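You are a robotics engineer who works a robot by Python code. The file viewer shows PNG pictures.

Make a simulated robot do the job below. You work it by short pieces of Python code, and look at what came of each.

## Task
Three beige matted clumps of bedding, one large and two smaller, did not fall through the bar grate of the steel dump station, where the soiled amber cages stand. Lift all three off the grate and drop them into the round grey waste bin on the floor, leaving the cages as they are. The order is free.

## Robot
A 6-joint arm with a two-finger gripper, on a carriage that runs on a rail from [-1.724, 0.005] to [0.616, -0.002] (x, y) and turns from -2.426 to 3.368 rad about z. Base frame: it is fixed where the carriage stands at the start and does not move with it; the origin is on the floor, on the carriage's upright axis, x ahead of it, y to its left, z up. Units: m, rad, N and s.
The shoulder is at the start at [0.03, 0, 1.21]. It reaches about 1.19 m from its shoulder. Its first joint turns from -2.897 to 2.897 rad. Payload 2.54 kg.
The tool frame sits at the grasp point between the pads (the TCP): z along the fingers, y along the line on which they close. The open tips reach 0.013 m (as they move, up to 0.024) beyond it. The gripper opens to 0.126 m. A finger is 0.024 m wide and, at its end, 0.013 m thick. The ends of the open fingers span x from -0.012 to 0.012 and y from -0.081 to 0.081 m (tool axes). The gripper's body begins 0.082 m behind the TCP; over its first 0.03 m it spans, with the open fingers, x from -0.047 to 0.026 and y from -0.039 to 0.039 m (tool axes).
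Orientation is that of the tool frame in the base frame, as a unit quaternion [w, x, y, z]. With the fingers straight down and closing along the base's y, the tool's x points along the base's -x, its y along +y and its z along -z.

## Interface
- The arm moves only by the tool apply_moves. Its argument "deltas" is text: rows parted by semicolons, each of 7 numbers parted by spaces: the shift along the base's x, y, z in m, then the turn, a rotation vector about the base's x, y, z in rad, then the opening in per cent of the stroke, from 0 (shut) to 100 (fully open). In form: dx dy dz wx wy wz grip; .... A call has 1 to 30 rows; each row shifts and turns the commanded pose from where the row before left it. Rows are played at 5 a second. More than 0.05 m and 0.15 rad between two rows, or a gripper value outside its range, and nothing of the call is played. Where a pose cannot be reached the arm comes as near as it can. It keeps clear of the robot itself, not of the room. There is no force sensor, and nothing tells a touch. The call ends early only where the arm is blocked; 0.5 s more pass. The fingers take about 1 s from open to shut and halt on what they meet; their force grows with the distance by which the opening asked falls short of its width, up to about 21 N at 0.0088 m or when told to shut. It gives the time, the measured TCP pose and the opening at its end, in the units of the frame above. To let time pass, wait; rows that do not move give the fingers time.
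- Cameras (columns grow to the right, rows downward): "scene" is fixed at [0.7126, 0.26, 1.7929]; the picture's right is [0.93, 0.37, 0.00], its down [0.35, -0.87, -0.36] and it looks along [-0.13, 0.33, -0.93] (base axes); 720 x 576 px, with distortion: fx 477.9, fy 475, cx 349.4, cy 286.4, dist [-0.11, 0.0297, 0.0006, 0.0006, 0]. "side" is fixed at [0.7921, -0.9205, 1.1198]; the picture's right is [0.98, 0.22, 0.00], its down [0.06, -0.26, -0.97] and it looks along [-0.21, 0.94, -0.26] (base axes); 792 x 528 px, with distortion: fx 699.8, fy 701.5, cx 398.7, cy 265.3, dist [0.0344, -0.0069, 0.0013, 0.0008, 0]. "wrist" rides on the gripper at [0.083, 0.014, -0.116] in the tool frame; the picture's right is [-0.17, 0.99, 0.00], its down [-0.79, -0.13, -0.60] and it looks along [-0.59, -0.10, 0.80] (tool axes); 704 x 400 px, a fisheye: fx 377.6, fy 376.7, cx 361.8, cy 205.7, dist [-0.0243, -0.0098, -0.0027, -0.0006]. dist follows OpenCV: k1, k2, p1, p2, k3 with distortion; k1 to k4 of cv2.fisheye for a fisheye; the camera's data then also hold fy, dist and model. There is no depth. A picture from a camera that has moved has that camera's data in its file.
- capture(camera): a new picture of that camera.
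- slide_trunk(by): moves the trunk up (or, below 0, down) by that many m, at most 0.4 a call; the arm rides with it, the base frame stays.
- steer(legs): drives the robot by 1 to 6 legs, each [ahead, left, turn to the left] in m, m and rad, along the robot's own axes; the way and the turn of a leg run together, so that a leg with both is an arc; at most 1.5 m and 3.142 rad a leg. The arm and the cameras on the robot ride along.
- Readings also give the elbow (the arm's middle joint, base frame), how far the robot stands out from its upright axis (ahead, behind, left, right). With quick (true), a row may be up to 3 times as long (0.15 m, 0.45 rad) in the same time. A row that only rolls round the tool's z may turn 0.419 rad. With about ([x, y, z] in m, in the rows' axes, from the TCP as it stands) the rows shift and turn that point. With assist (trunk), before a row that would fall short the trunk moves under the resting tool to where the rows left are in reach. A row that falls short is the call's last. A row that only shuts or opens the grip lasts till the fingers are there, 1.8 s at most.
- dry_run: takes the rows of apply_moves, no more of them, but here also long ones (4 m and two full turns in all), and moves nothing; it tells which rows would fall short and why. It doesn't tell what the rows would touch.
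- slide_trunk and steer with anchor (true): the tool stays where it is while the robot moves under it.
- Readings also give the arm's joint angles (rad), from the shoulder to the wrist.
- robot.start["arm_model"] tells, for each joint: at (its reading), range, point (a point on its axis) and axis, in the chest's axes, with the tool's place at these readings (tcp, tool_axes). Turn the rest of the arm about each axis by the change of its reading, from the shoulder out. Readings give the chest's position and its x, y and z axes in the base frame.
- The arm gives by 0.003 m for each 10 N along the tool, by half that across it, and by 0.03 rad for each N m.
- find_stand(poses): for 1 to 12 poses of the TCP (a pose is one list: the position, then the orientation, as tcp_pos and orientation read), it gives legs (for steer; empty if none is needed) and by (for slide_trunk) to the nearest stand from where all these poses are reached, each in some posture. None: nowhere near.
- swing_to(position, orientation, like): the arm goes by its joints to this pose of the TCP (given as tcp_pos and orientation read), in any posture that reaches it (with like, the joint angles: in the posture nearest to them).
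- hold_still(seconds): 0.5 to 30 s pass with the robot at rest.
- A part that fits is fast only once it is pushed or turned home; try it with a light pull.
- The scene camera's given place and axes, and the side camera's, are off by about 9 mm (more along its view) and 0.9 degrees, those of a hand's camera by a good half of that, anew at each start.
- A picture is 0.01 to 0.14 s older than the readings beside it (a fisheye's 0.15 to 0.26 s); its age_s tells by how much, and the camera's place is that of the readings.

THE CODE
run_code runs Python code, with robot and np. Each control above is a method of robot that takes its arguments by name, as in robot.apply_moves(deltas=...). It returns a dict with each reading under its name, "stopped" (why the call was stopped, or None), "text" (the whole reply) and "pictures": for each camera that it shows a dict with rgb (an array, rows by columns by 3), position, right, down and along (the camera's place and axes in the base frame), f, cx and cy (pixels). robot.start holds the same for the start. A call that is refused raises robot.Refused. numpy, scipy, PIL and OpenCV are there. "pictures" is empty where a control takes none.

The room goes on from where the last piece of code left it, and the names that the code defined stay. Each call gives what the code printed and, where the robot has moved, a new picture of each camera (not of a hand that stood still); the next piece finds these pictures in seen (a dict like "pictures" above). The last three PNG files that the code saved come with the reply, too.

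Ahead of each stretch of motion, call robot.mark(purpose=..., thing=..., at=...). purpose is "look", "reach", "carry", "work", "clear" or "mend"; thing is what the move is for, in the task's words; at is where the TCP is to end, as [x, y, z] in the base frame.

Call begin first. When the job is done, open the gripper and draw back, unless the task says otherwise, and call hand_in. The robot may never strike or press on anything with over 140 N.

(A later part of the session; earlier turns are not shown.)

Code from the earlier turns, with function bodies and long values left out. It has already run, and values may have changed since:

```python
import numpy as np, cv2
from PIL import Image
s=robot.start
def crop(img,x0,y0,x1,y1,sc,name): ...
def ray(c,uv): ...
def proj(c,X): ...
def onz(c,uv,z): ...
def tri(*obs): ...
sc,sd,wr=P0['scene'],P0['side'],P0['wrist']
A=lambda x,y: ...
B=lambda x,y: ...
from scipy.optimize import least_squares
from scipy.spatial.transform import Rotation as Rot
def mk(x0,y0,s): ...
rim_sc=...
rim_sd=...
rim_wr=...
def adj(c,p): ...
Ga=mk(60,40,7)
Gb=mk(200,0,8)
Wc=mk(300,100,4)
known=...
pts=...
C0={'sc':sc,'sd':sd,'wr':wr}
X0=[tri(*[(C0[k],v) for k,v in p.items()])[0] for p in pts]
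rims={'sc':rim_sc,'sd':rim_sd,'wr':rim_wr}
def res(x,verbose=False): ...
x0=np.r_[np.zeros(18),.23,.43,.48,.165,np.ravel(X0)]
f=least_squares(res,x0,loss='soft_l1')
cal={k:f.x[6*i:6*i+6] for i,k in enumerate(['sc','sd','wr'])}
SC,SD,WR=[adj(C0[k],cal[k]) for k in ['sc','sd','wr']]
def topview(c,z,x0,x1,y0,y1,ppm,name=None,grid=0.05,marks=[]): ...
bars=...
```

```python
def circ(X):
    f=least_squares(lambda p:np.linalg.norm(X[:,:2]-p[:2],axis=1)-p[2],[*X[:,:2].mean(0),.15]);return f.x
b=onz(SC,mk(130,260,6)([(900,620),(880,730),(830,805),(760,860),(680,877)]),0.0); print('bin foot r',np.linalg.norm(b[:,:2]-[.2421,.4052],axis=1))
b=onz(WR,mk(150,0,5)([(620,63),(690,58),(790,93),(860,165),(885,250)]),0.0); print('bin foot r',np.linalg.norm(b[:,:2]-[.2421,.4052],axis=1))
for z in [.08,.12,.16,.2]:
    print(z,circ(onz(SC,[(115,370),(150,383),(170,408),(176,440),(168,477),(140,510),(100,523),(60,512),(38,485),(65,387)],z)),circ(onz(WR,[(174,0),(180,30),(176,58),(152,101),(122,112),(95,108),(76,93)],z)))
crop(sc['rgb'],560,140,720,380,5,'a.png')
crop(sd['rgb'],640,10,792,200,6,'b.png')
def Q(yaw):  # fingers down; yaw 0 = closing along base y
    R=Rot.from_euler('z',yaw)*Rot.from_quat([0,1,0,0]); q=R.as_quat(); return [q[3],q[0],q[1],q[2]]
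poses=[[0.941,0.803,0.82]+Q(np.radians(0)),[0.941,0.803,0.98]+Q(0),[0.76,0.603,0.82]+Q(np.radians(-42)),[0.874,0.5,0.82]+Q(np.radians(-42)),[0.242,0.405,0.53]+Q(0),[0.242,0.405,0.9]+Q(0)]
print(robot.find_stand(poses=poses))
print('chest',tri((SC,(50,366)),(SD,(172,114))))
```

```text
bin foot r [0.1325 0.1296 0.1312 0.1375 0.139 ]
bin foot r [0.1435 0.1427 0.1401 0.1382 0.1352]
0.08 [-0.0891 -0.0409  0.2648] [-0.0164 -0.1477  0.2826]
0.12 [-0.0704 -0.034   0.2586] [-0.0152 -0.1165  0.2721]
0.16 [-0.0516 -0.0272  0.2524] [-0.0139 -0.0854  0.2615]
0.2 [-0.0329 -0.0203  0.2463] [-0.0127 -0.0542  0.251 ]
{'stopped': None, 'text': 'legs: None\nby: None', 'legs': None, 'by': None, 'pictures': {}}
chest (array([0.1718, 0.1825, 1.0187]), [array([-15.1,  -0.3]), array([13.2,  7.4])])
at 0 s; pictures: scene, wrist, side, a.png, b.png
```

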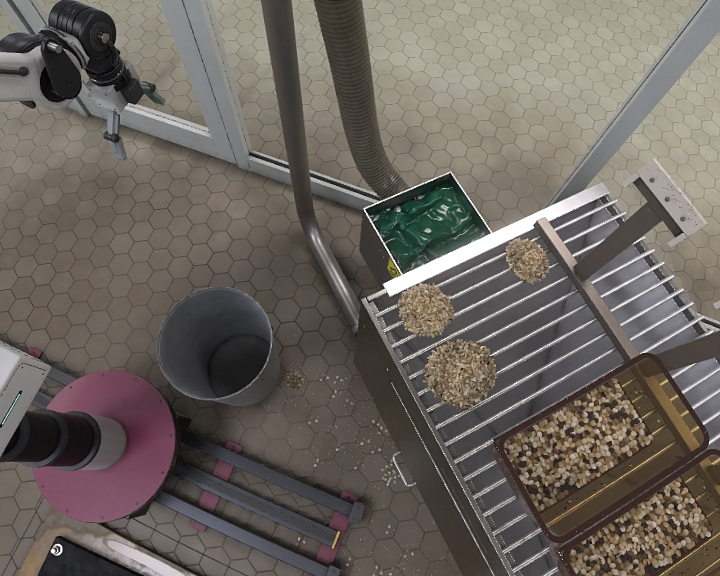

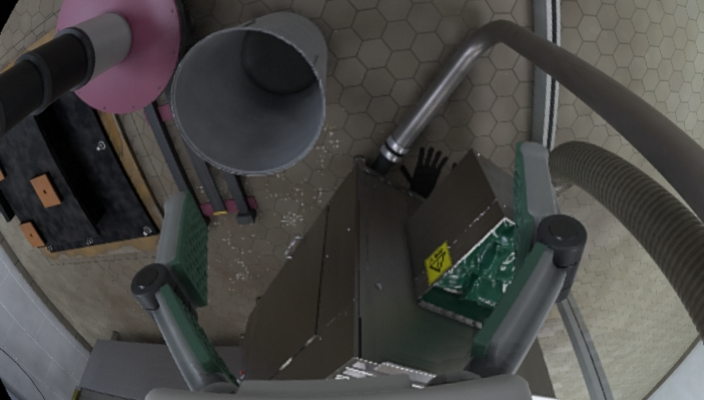

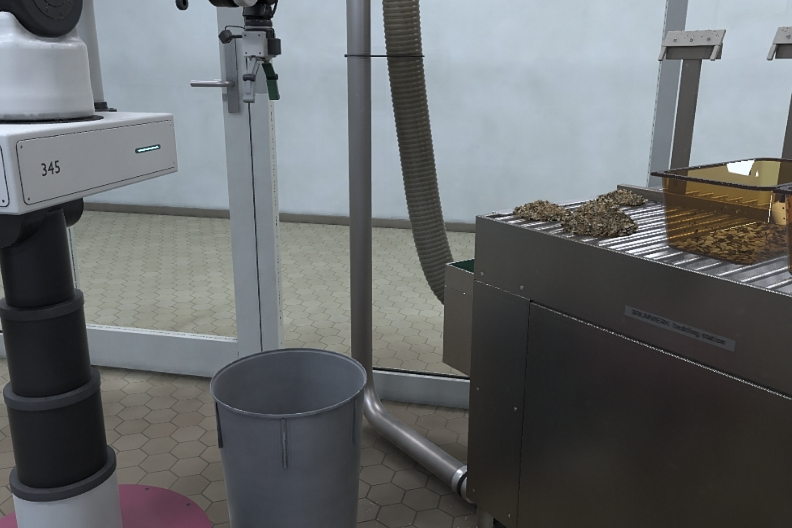

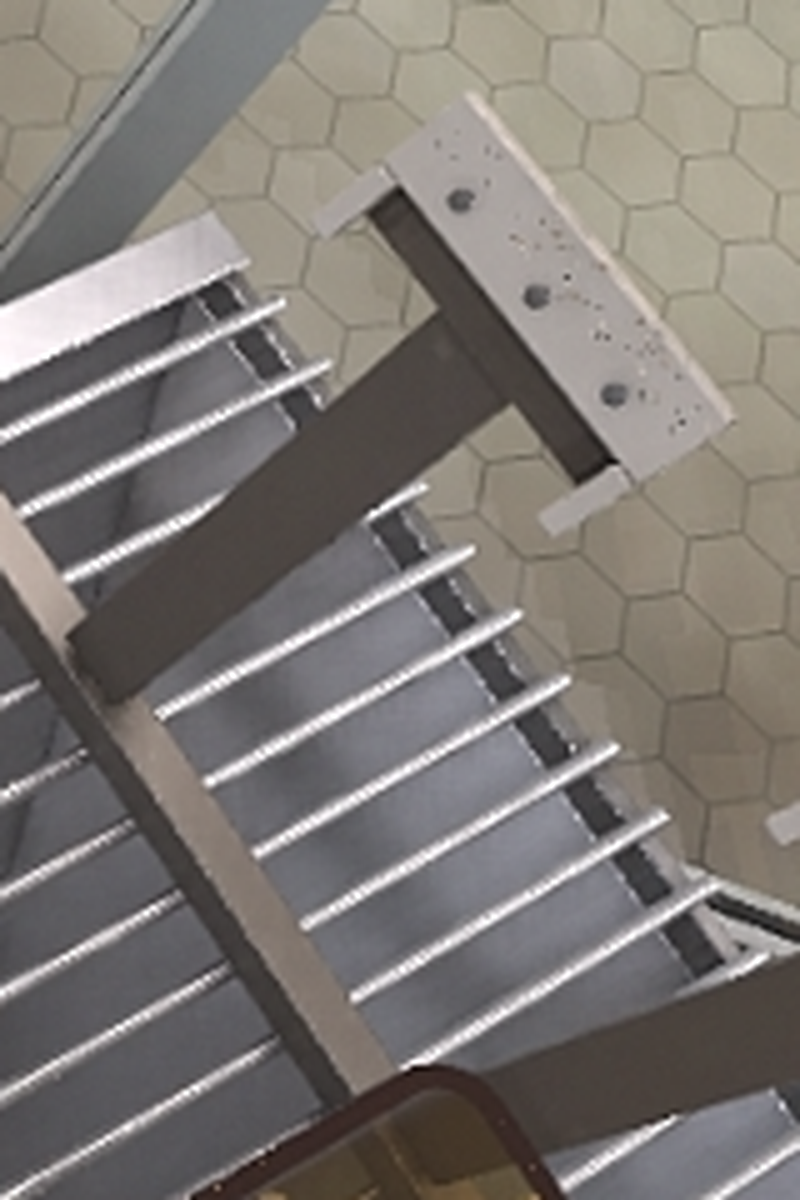

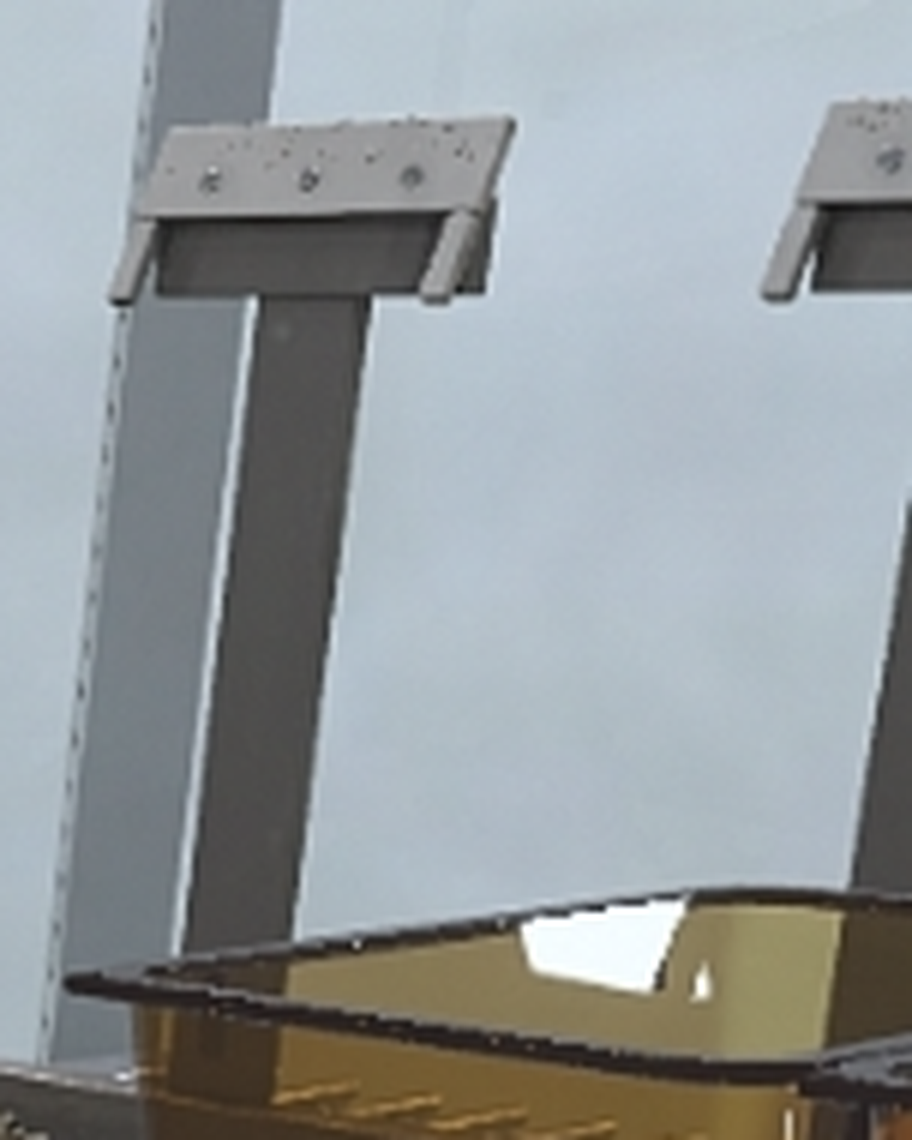

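```python
for idx in [[0],[1],[2],[3],[4],[5],[0,1],[0,1,2,3],[2,3,4,5],[0,5],[0,4]]:
    r=robot.find_stand(poses=[poses[i] for i in idx]); print(idx,r['legs'],r['by'])
a5=mk(560,140,5);b6=mk(640,10,6)
for p,q in [((318,232),(120,300)),((548,528),(436,298)),((468,93),(175,128)),((735,420),(514,119)),((460,200),(211,181)),((615,394),(412,176)),((440,312),(258,297)),((512,403),(372,297))]:
    print(tri((SC,a5([p])[0]),(SD,b6([q])[0])))
for z in [.24,.26,.28]:
    print(z,circ(onz(SC,[(115,370),(150,383),(170,408),(176,440),(168,477),(140,510),(100,523),(60,512),(38,485),(65,387)],z)),circ(onz(WR,[(174,0),(180,30),(176,58),(152,101),(122,112),(95,108),(76,93)],z)))
crop(sc['rgb'],0,330,380,576,3,'a.png')
crop(sd['rgb'],0,330,400,528,3,'b.png')
crop(wr['rgb'],0,0,360,260,3,'c.png')
```

```text
[0] [[0.6191, -0.0019, 0.0]] -0.1
[1] [[0.6191, -0.0019, 0.0]] 0.0
[2] [[0.303, -0.0009, 0.0]] 0.0
[3] [[0.303, -0.0009, 0.0]] 0.0
[4] [[-0.072, 0.0002, 0.0]] -0.4
[5] [[-0.072, 0.0002, 0.0]] -0.1
[0, 1] [[0.6191, -0.0019, 0.0]] 0.0
[0, 1, 2, 3] [[0.6191, -0.0019, 0.0]] -0.1
[2, 3, 4, 5] [[0.45, -0.0014, 0.0], [0.0, 0.0, -1.571]] -0.4
[0, 5] [[0.6191, -0.0019, 0.0]] -0.1
[0, 4] [[0.6191, -0.0019, 0.0]] -0.3
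(array([0.9965, 0.8339, 1.1156]), [array([-0.1,  0. ]), array([ 0.1, -0. ])])
(array([1.0914, 0.7513, 1.1153]), [array([-0.2, -0. ]), array([ 0.1, -0.1])])
(array([1.0118, 0.857 , 1.177 ]), [array([0.3, 0.1]), array([-0.2,  0.1])])
(array([1.1128, 0.7709, 1.175 ]), [array([-0.1,  0. ]), array([ 0., -0.])])
(array([1.0236, 0.8311, 1.1574]), [array([-0.1,  0. ]), array([ 0., -0.])])
(array([1.0836, 0.7788, 1.1569]), [array([-0.3, -0. ]), array([ 0.2, -0.1])])
(array([1.0427, 0.819 , 1.1163]), [array([-0.2,  0. ]), array([ 0.1, -0. ])])
(array([1.0755, 0.7947, 1.115 ]), [array([1.3, 0.4]), array([-1. ,  0.4])])
0.24 [-0.0141 -0.0135  0.2401] [-0.0114 -0.023   0.2405]
0.26 [-0.0047 -0.01    0.237 ] [-0.0108 -0.0075  0.2353]
0.28 [ 0.0046 -0.0066  0.2339] [-0.0102  0.0081  0.23  ]
at 0 s; pictures: scene, wrist, side, a.png, b.png, c.png
```

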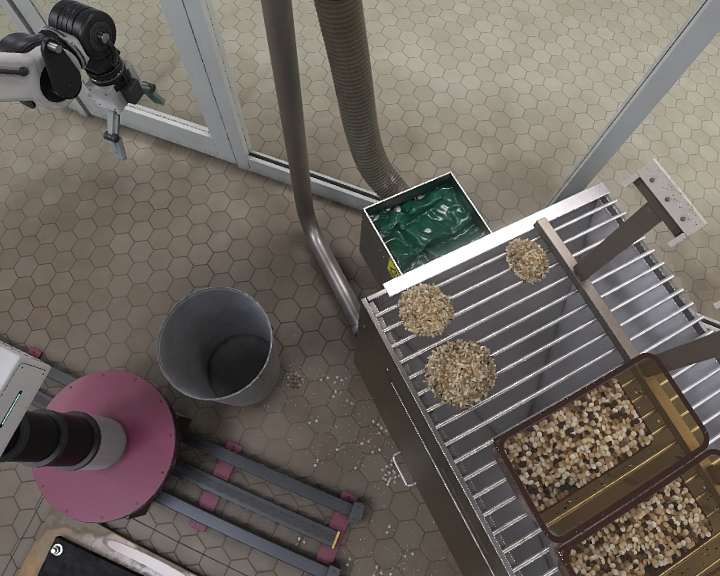

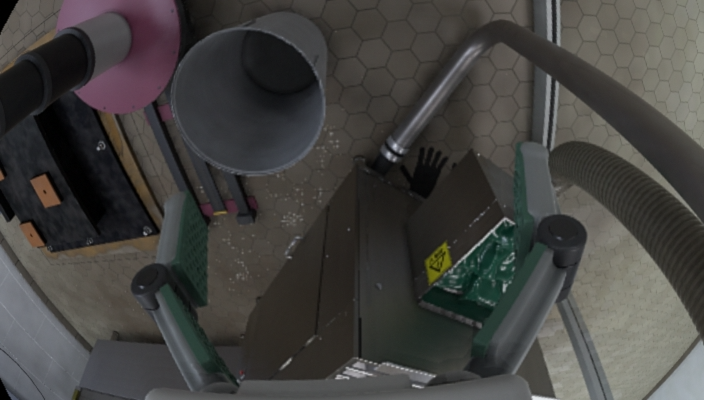

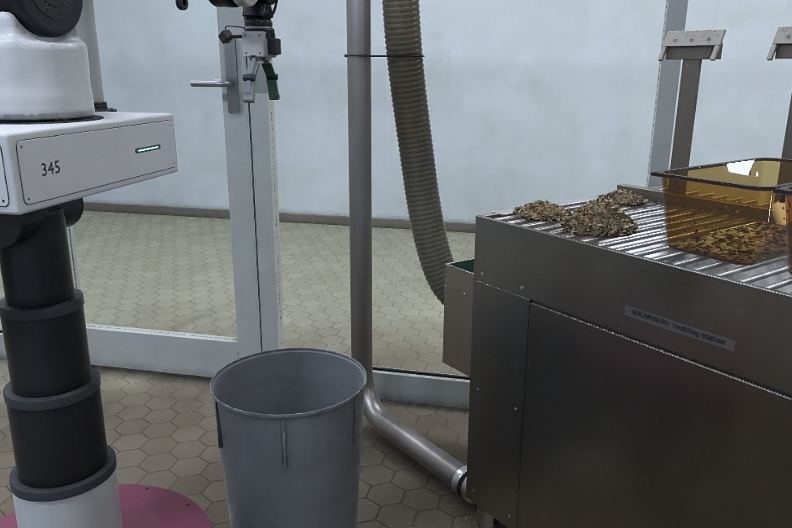

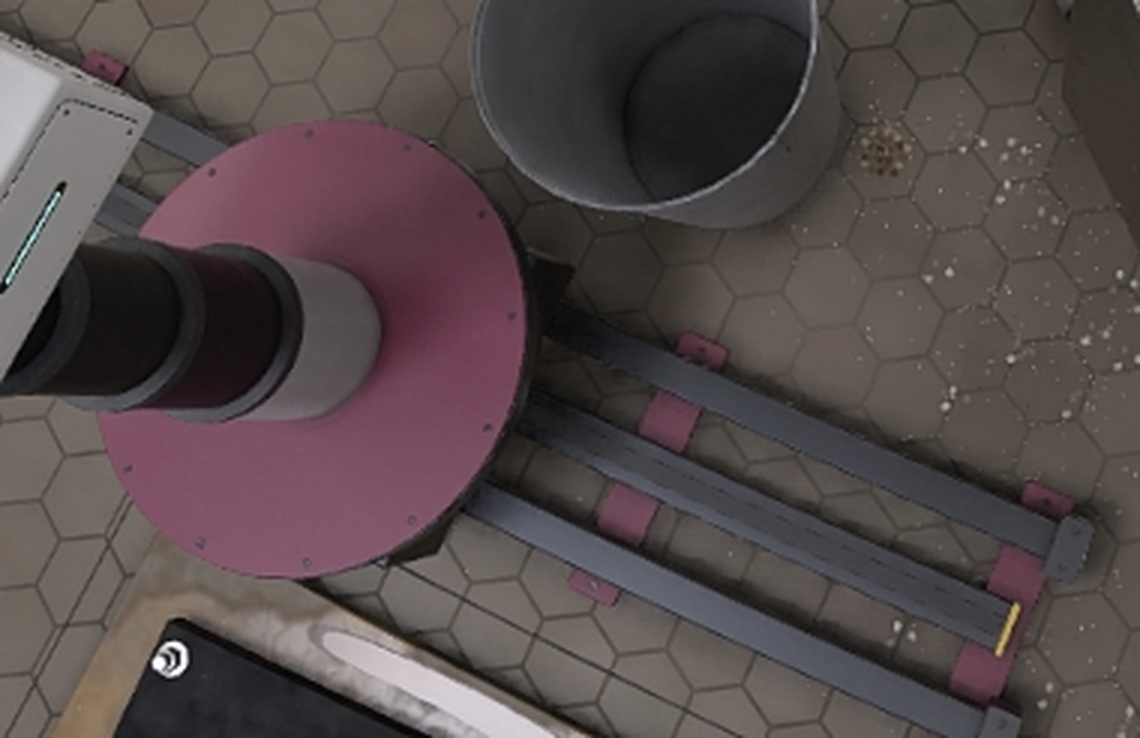

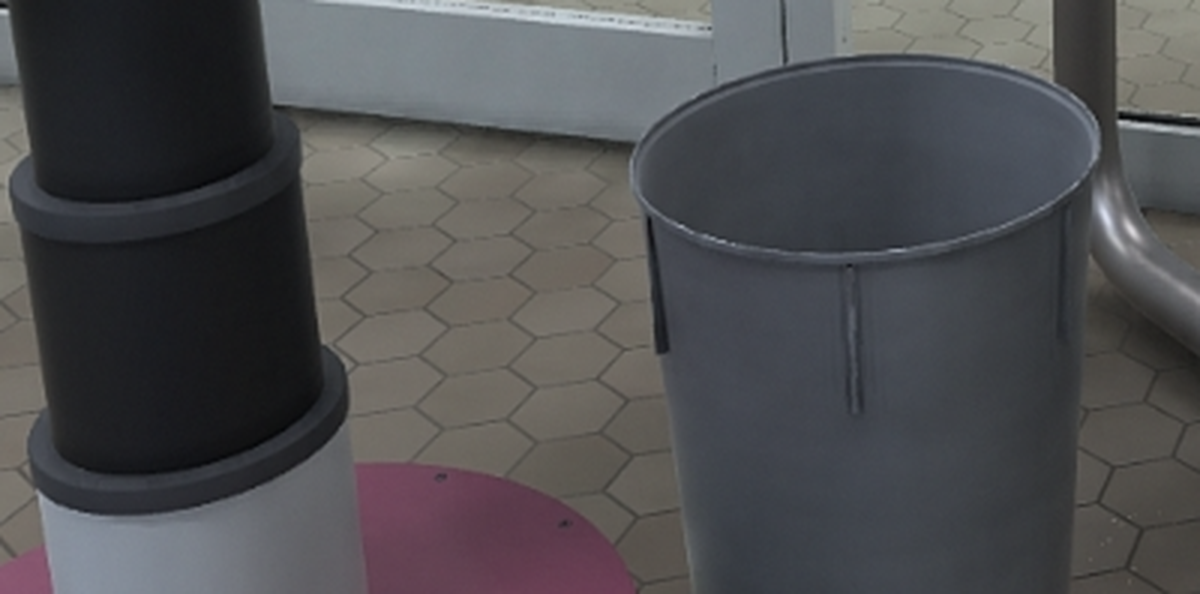

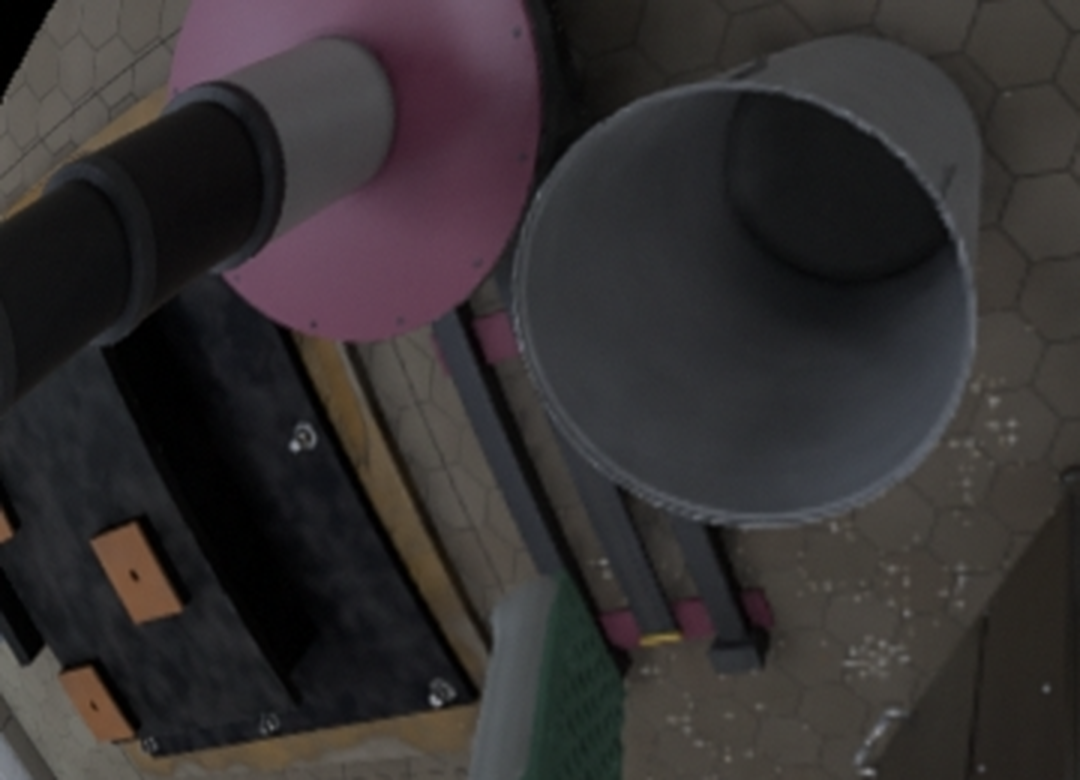

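```python
ang=np.radians(48.35); U=np.array([np.cos(ang),np.sin(ang),0]); V=np.array([np.sin(ang),-np.cos(ang),0])
R0=Rot.from_quat([0,1,0,0])
def RR(yaw,tilt=0):  # tilt>0: wrist leans toward tool +x (camera side)
    return Rot.from_euler('z',yaw)*R0*Rot.from_euler('y',-tilt)
def q_(R): q=R.as_quat(); return [q[3],q[0],q[1],q[2]]
R3=RR(ang,np.radians(15)); print(R3.as_matrix())
R1=RR(ang-np.pi/2)
base=[[0.941,0.803,0.82]+q_(R3),[0.90,0.76,0.89]+q_(R3),[0.76,0.603,0.82]+q_(R1),[0.874,0.5,0.82]+q_(R1),[0.874,0.5,0.95]+q_(R1),[0.6,0.55,0.93]+q_(RR(-.4)),[0.708,0.676,1.04]+q_(RR(0))]
for z in [0.53,0.56,0.6]:
    r=robot.find_stand(poses=[list(map(float,p)) for p in base+[[0.242,0.41,z]+q_(RR(0.3)),[0.3,0.45,0.75]+q_(RR(0.3))]]); print(z,r['legs'],r['by'])
```

```text
[[-0.6419 -0.7472  0.172 ]
 [-0.7218  0.6646  0.1934]
 [-0.2588 -0.     -0.9659]]
0.53 [[0.528, -0.0016, 0.0], [0.0, 0.0, 1.047]] -0.4
0.56 [[0.6191, -0.0019, 0.0], [0.0, 0.0, 1.571]] -0.3
0.6 [[0.603, -0.0018, 0.0], [0.0, 0.0, 1.571]] -0.3
at 0 s; pictures: scene, wrist, side
```

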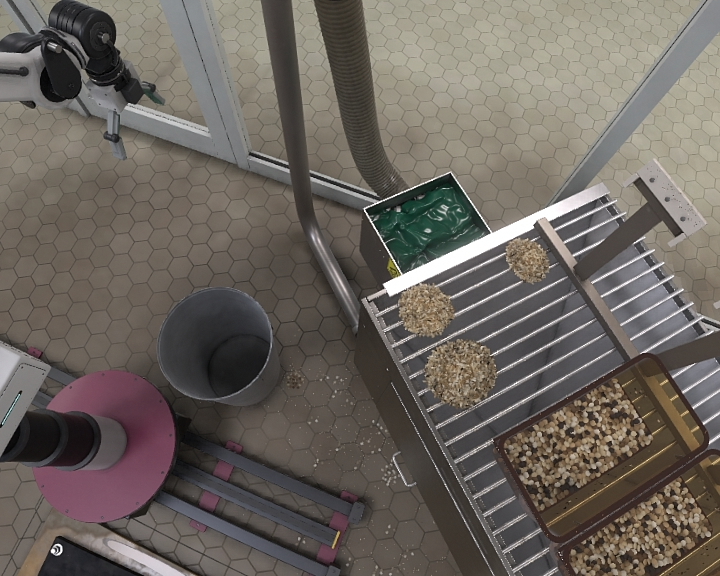

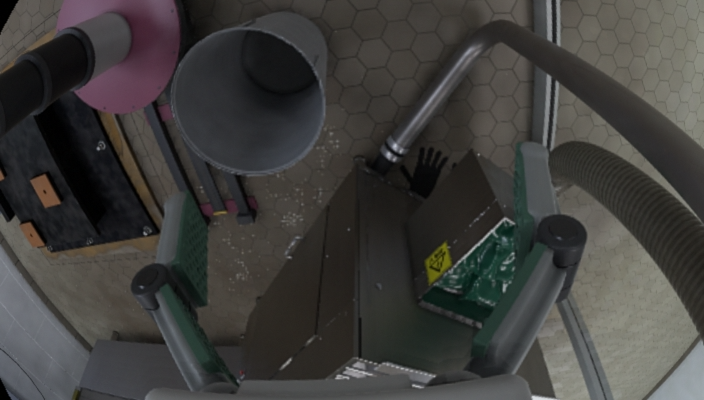

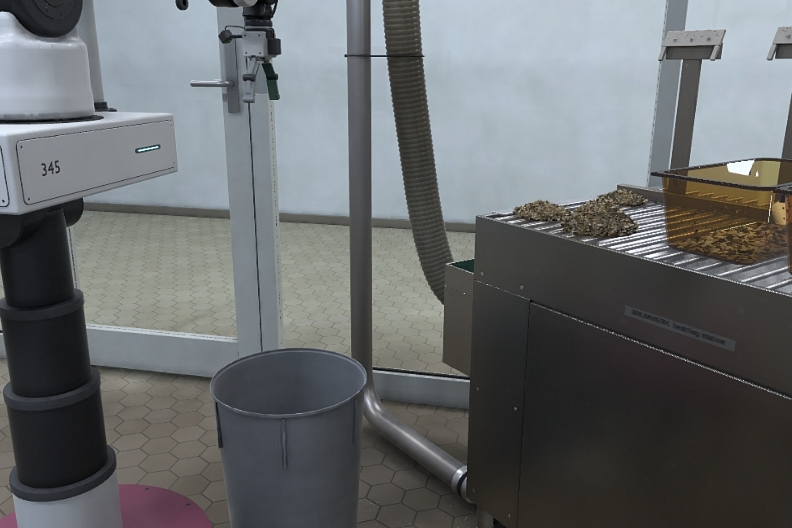

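```python
def fs(ps):
    r=robot.find_stand(poses=[list(map(float,p)) for p in ps]); return r['legs'],r['by']
binp=[0.242,0.41,0.56]+q_(RR(0.3))
for i,p in enumerate(base+[[0.3,0.45,0.75]+q_(RR(0.3))]): print(i,fs([base[0],binp,p]))
L1,L2=0.4471,0.4128
def ik(p,R,bx,by,zs,head=0):
    w=np.array(p)-0.2357*R.as_matrix()[:,2]
    s=np.array([bx+.03*np.cos(head),by+.03*np.sin(head),zs]); d=w-s
    r=np.hypot(d[0],d[1])-.1; h=d[2]; D=np.hypot(r,h)
    if D>L1+L2: return None
    a=np.arctan2(r,h); b=np.arccos((L1**2+D**2-L2**2)/(2*L1*D)); c=np.arccos((L2**2+D**2-L1**2)/(2*L2*D))
    return np.round([-(np.arctan2(d[1],d[0])-head),a-b,a+c,b+c],3)
print(ik([0.0984,0.6761,1.0395],RR(0),-.002,0,1.2095))
for p in base+[binp,[0.3,0.45,0.75]+q_(RR(0.3))]:
    R=Rot.from_quat([*p[4:7],p[3]]); print(p[:3],ik(p[:3],R,.61,0,.91),ik(p[:3],R,.61,0,.91,1.57))
```

```text
0 ([[0.6191, -0.0019, 0.0]], -0.3)
1 ([[0.6191, -0.0019, 0.0]], -0.3)
2 ([[0.6191, -0.0019, 0.0], [0.0, 0.0, 1.047]], -0.3)
3 ([[0.6191, -0.0019, 0.0], [0.0, 0.0, 0.262]], -0.3)
4 ([[0.6191, -0.0019, 0.0], [0.0, 0.0, 0.262]], -0.3)
5 ([[0.6191, -0.0019, 0.0], [0.0, 0.0, 1.047]], -0.3)
6 ([[0.6191, -0.0019, 0.0], [0.0, 0.0, 1.047]], -0.3)
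7 ([[0.6191, -0.0019, 0.0], [0.0, 0.0, -0.262]], -0.3)
[-1.467  0.675  2.327  1.652]
[0.941, 0.803, 0.82] [-1.24   0.813  1.995  1.182] [0.379 0.775 2.027 1.253]
[0.9, 0.76, 0.89] [-1.273  0.632  1.951  1.319] [0.349 0.592 1.978 1.386]
[0.76, 0.603, 0.82] [-1.374  0.445  2.245  1.8  ] [0.255 0.405 2.269 1.864]
[0.874, 0.5, 0.82] [-1.133  0.332  2.306  1.974] [0.511 0.309 2.317 2.008]
[0.874, 0.5, 0.95] [-1.133  0.166  1.983  1.817] [0.511 0.138 1.988 1.849]
[0.6, 0.55, 0.93] [-1.643  0.184  2.032  1.848] [-0.02   0.118  2.044  1.926]
[0.708, 0.676, 1.04] [-1.471  0.389  1.687  1.299] [0.15  0.329 1.71  1.381]
[0.242, 0.41, 0.56] [-2.341  0.895  2.84   1.945] [-0.77   0.868  2.927  2.059]
[0.3, 0.45, 0.75] [-2.218  0.477  2.464  1.987] [-0.637  0.413  2.513  2.1  ]
at 0 s; pictures: scene, wrist, side
```

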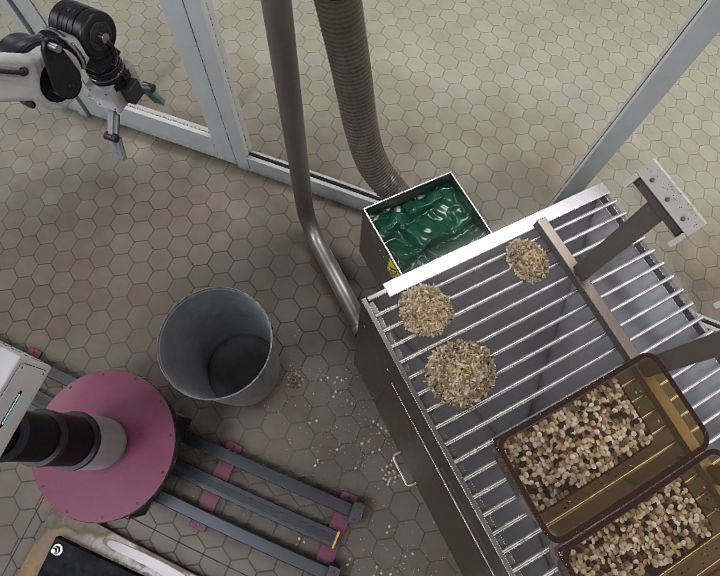

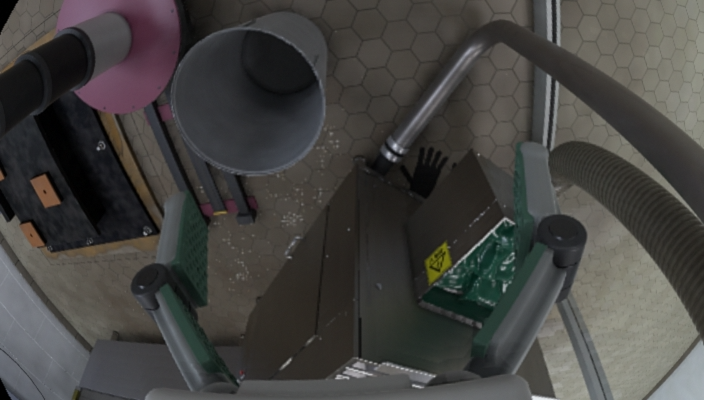

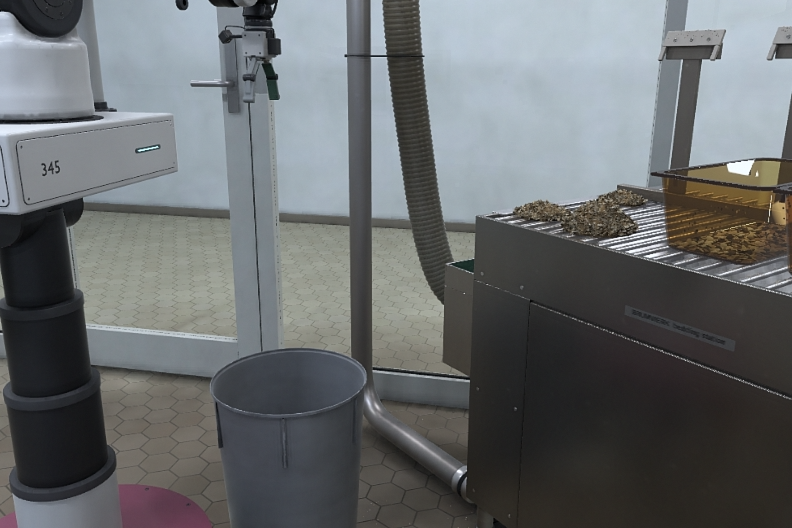

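```python
def Rq(q): return Rot.from_quat([q[1],q[2],q[3],q[0]])
def fmt(rows): return '; '.join(' '.join('%.5f'%v for v in r[:6])+' %.1f'%r[6] for r in rows)
def longrows(p,R,targets):
    rows=[];p=np.array(p,float)
    for t,Rt,g in targets:
        t=np.array(t,float); rows.append([*(t-p),*(Rt*R.inv()).as_rotvec(),g]); p,R=t,Rt
    return rows
sh=np.array([-0.612,0,0.3])
for T in ([([0.708,0.676,1.04],RR(0)),([0.76,0.603,0.9],R1),([0.76,0.603,0.81],R1),([0.74,0.6,0.9],R1),([0.42,0.52,0.88],RR(-.1)),([0.242,0.41,0.56],RR(.3)),([0.42,0.52,0.88],RR(-.1)),([0.874,0.5,0.92],R1),([0.874,0.5,0.81],R1)],
          [([0.42,0.52,0.88],RR(0.6)),([0.88,0.74,0.9],R3),([0.941,0.803,0.81],R3),([0.88,0.74,0.9],R3),([0.42,0.52,0.88],RR(0.9)),([0.242,0.41,0.55],RR(1.0))]):
    r=robot.dry_run(deltas=fmt(longrows(s['tcp_pos'],Rq(s['orientation']),[(np.array(t)+sh,R,100) for t,R in T]))); print(r['text'])
```

```text
would fall short: row 1, 2, 3, 4, 5, 6, 7, 8, 9 (row 1: the arm would meet the robot's body; short by 0.291 m and 0.0 rad; no clear posture reaches the last pose from here; it does with the tool turned by [-0.035, 0.524, 0.0] rad about the base axes; with assist the robot looks for a place from which the rows are in reach)
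would fall short: row 1, 2, 3, 4, 5, 6 (row 1: the arm would meet the robot's body; short by 0.353 m and 0.593 rad; another posture of the arm reaches the last pose; with assist the robot looks for a place from which the rows are in reach)
at 0 s; pictures: scene, wrist, side
```

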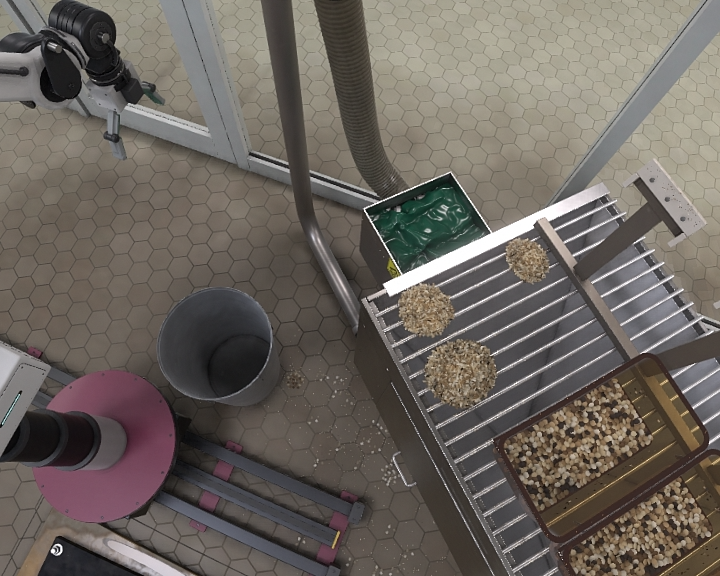

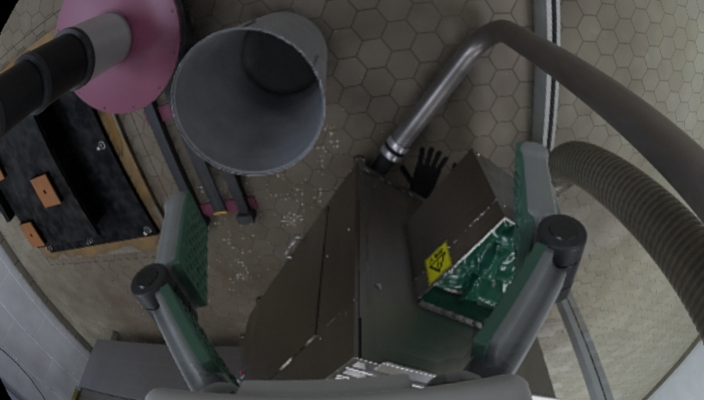

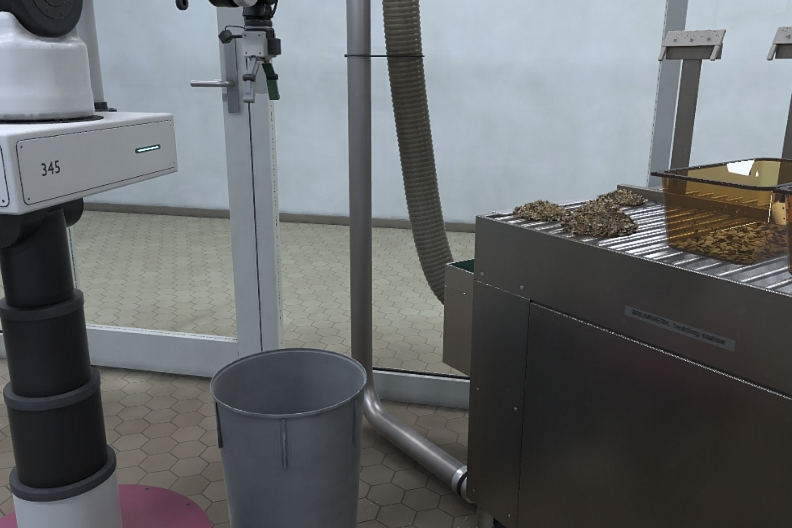

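```python
import re
p0=np.array(s['tcp_pos']);Rs=Rq(s['orientation']);S0=np.array([.029,-.001,0])
def test(az,r,z):
    az0=np.arctan2(p0[1]-S0[1],p0[0]-S0[0]); T=[]
    n=max(1,int(abs(az-az0)/.3)+1)
    for a in np.linspace(az0,az,n+1)[1:]:
        T.append((S0+[.68*np.cos(a),.68*np.sin(a),1.02],RR(a-az0),100))
    T.append((S0+[r*np.cos(az),r*np.sin(az),1.02],RR(az-az0),100))
    T.append((S0+[r*np.cos(az),r*np.sin(az),z],RR(az-az0),100))
    t=robot.dry_run(deltas=fmt(longrows(p0,Rs,T)))['text']
    return len(T),t
for az in [-90,-45,-20,0,20,45,65,90,115,135]:
    print(az,test(np.radians(az),.6,1.35))
```

```text
-90 (13, 'every row is in reach')
-45 (10, 'every row is in reach')
-20 (9, 'every row is in reach')
0 (7, 'every row is in reach')
20 (6, 'every row is in reach')
45 (5, 'every row is in reach')
65 (4, "would fall short: row 4 (row 4: the arm would meet the robot's body; short by 0.328 m and 0.0 rad; no clear posture reaches the last pose from here; it does with the tool turned by [0.227, 0.122, 0.0] rad about the base axes; with assist the robot looks for a place from which the rows are in reach)")
90 (3, "would fall short: row 1, 2, 3 (row 1: the arm would meet the robot's body; short by 0.059 m and 0.087 rad; no clear posture reaches the last pose from here; with assist the robot looks for a place from which the rows are in reach)")
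115 (4, "would fall short: row 1, 2, 3, 4 (row 1: the arm would meet the robot's body; short by 0.174 m and 0.262 rad; no clear posture reaches the last pose from here; with assist the robot looks for a place from which the rows are in reach)")
135 (5, "would fall short: row 1, 2, 3, 4, 5 (row 1: the arm would meet the robot's body; short by 0.191 m and 0.297 rad; no clear posture reaches the last pose from here; it does with the tool turned by [0.157, 0.209, 0.0] rad about the base axes; with assist the robot looks for a place from which the rows are in reach)")
at 0 s; pictures: scene, wrist, side
```

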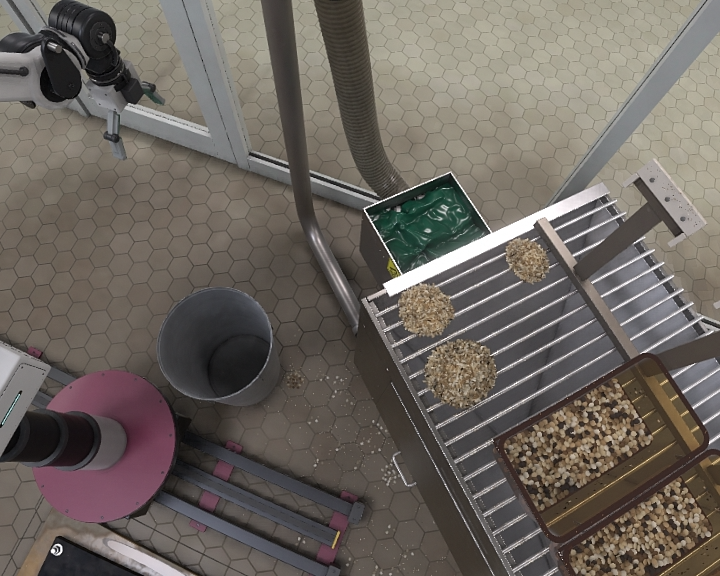

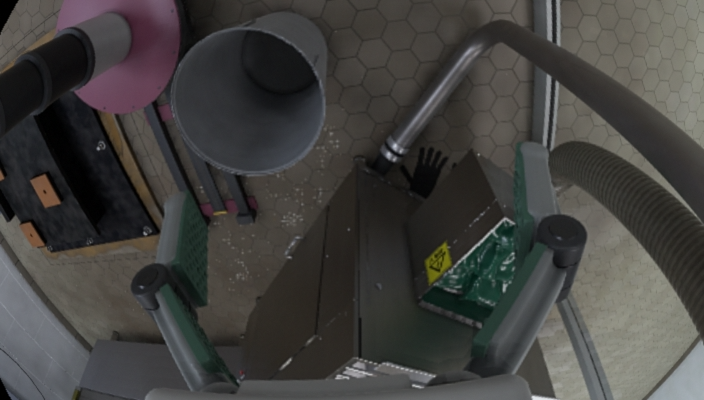

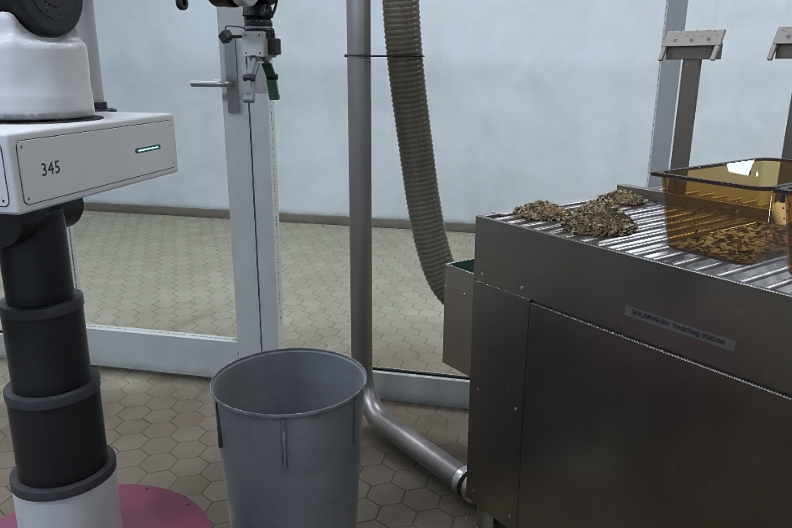

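```python
def route_test(T,h,bx,dz):
    Rh=Rot.from_euler('z',-h); az0=np.arctan2(p0[1]-S0[1],p0[0]-S0[0])
    TT=[(Rh.apply(np.array(t)-[bx,0,0])+[-.002,0,dz],Rh*R,100) for t,R in T]
    pre=[(S0+[.68*np.cos(a),.68*np.sin(a),1.02],RR(a-az0),100) for a in [1.1,.7,.3]]
    return robot.dry_run(deltas=fmt(longrows(p0,Rs,pre+TT)))['text']
for T in ([([0.708,0.676,1.04],RR(0)),([0.76,0.603,0.9],R1),([0.76,0.603,0.81],R1),([0.74,0.6,0.9],R1),([0.42,0.52,0.88],RR(-.1)),([0.28,0.44,0.7],RR(.2)),([0.242,0.41,0.54],RR(.3))],
          [([0.42,0.52,0.88],RR(-.1)),([0.65,0.55,0.92],RR(-.4)),([0.874,0.5,0.92],R1),([0.874,0.5,0.81],R1)],
          [([0.42,0.52,0.88],RR(0.6)),([0.88,0.74,0.9],R3),([0.941,0.803,0.81],R3),([0.88,0.74,0.9],R3),([0.42,0.52,0.88],RR(0.9)),([0.242,0.41,0.54],RR(1.0))]):
    print(route_test(T,1.571,0.61,0.34))
print(ik([0.242,0.41,0.54],RR(0),.61,0,.87,1.571),ik([0.708,0.676,1.04],RR(0),.61,0,.87,1.571))
```

```text
every row is in reach
every row is in reach
every row is in reach
[-0.769  0.818  2.89   2.072] [0.151 0.321 1.616 1.295]
at 0 s; pictures: scene, wrist, side
```

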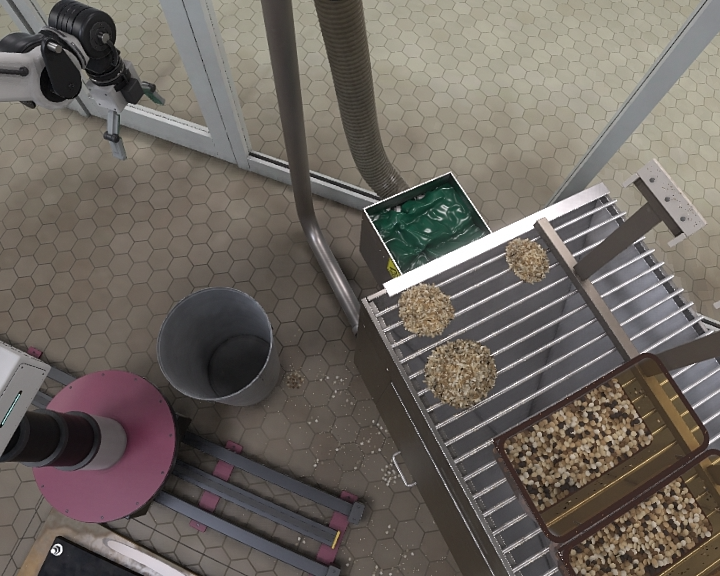

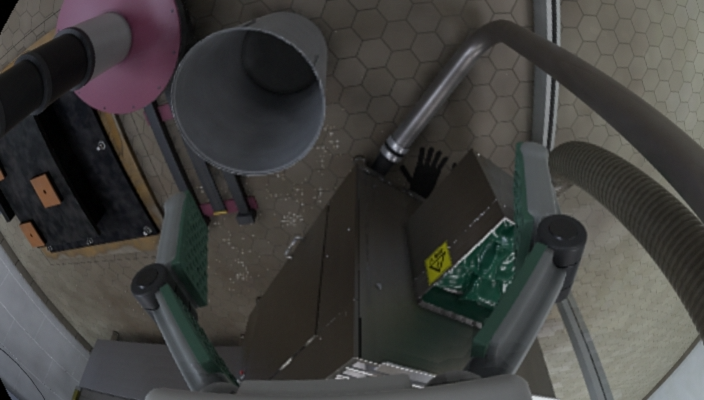

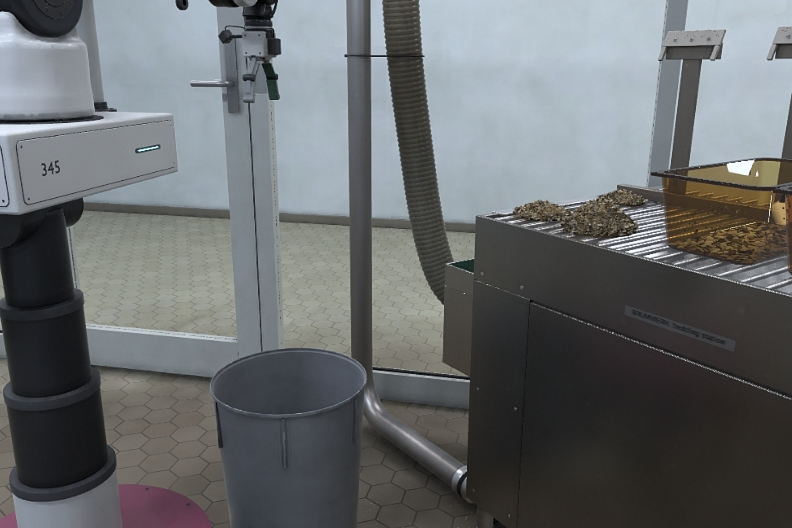

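```python
robot.mark(purpose="reach",thing="near small clump of bedding",at=[0.76,0.603,0.815])
r=robot.steer(legs=[[0,0,1.57]],anchor=True); print(r['text'])
if not r['stopped']:
    r=robot.slide_trunk(by=-0.34,anchor=True); print(r['text'])
```

```text
time_s: 13.0
tcp_pos: [0.0918, 0.6775, 1.0386]
orientation: [-0.001, -0.008, 1.0, 0.001]
gripper_width: 0.1249
joint angles: [0.152, 0.634, 0.0, 2.365, 0.003, 1.573, 1.412]
elbow: [0.0355, 0.2923, 1.5697]
trunk travel left (down, up): [-0.43, 0.06]
robot x, y, heading: [-0.0026, -0.0006, 1.583]
stands out: [0.757, 0.238, 1.956, 0.848]
chest position: [-0.001, -0.0011, 1.2095]
chest axes: [[-0.0103, 0.9999, 0.0], [-0.9999, -0.0103, -0.0001], [-0.0001, 0.0, 1.0]]
time_s: 18.5
tcp_pos: [0.0925, 0.6767, 1.0402]
orientation: [-0.001, -0.008, 1.0, 0.001]
gripper_width: 0.1243
joint angles: [0.152, 0.321, 0.0, 1.618, 0.003, 1.573, 1.412]
elbow: [0.0183, 0.1692, 1.2932]
trunk travel left (down, up): [-0.09, 0.4]
robot x, y, heading: [-0.0026, -0.0006, 1.583]
stands out: [0.757, 0.237, 1.956, 0.848]
chest position: [-0.0001, 0.0008, 0.8718]
chest axes: [[-0.0102, 0.9999, 0.0], [-0.9999, -0.0102, 0.0], [0.0, 0.0, 1.0]]
at 18 s; pictures: scene, wrist, side
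```

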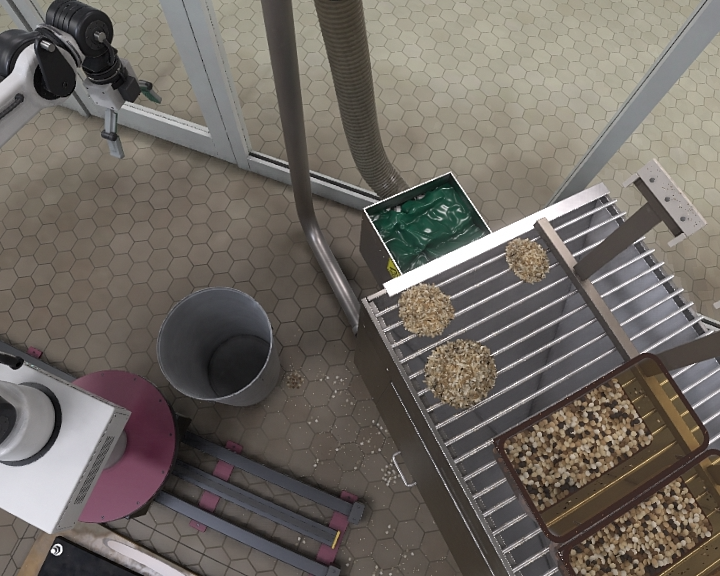

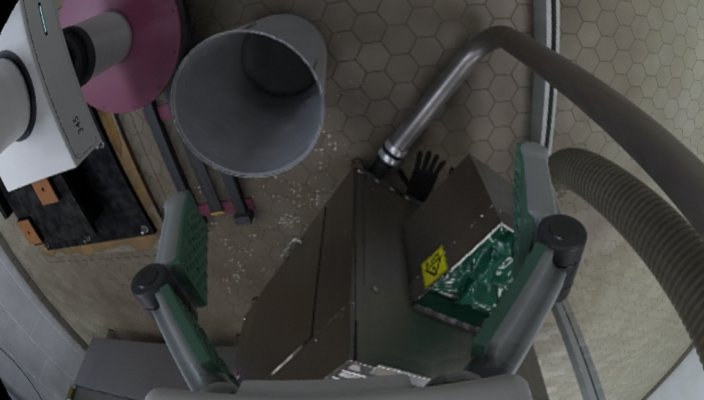

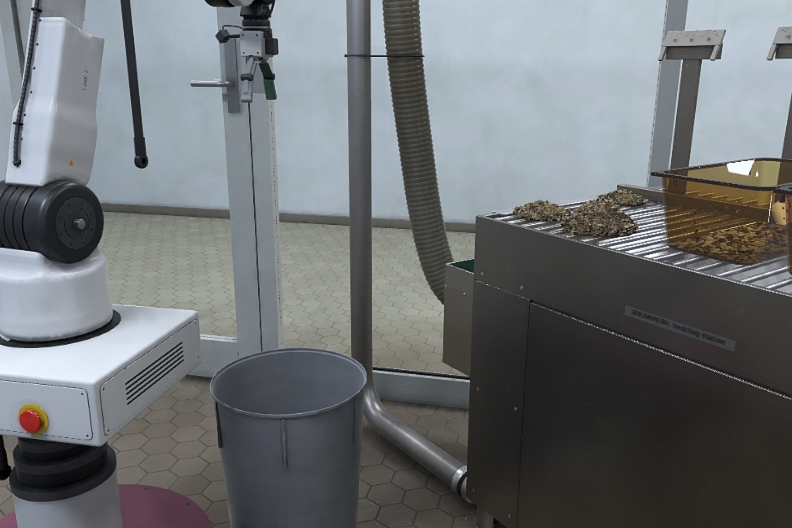

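```python
def cams():
    return adj(seen['scene'],cal['sc']),adj(seen['side'],cal['sd']),seen['wrist']
SC1,SD1,W1=cams()
print(tri((SC1,(18,360)),(SD1,(141,161))))
for uv in [(141,161),(125,0)]:
    d=ray(SD1,uv)
    print([np.round(SD1['position']+d*(y-SD1['position'][1])/d[1],3) for y in [0,0.1,0.2,0.3]])
crop(seen['side']['rgb'],0,0,300,330,3,'a.png')
crop(seen['scene']['rgb'],0,0,200,460,3,'b.png')
crop(sd['rgb'],0,0,300,230,4,'c.png')
```

```text
(array([0.0875, 0.1721, 0.9512]), [array([0.2, 0. ]), array([-0.1, -0.1])])
[array([0.199, 0.   , 0.977]), array([0.134, 0.1  , 0.962]), array([0.07 , 0.2  , 0.947]), array([0.005, 0.3  , 0.932])]
[array([0.202, 0.   , 1.195]), array([0.137, 0.1  , 1.203]), array([0.073, 0.2  , 1.212]), array([0.008, 0.3  , 1.221])]
at 18 s; pictures: a.png, b.png, c.png
```

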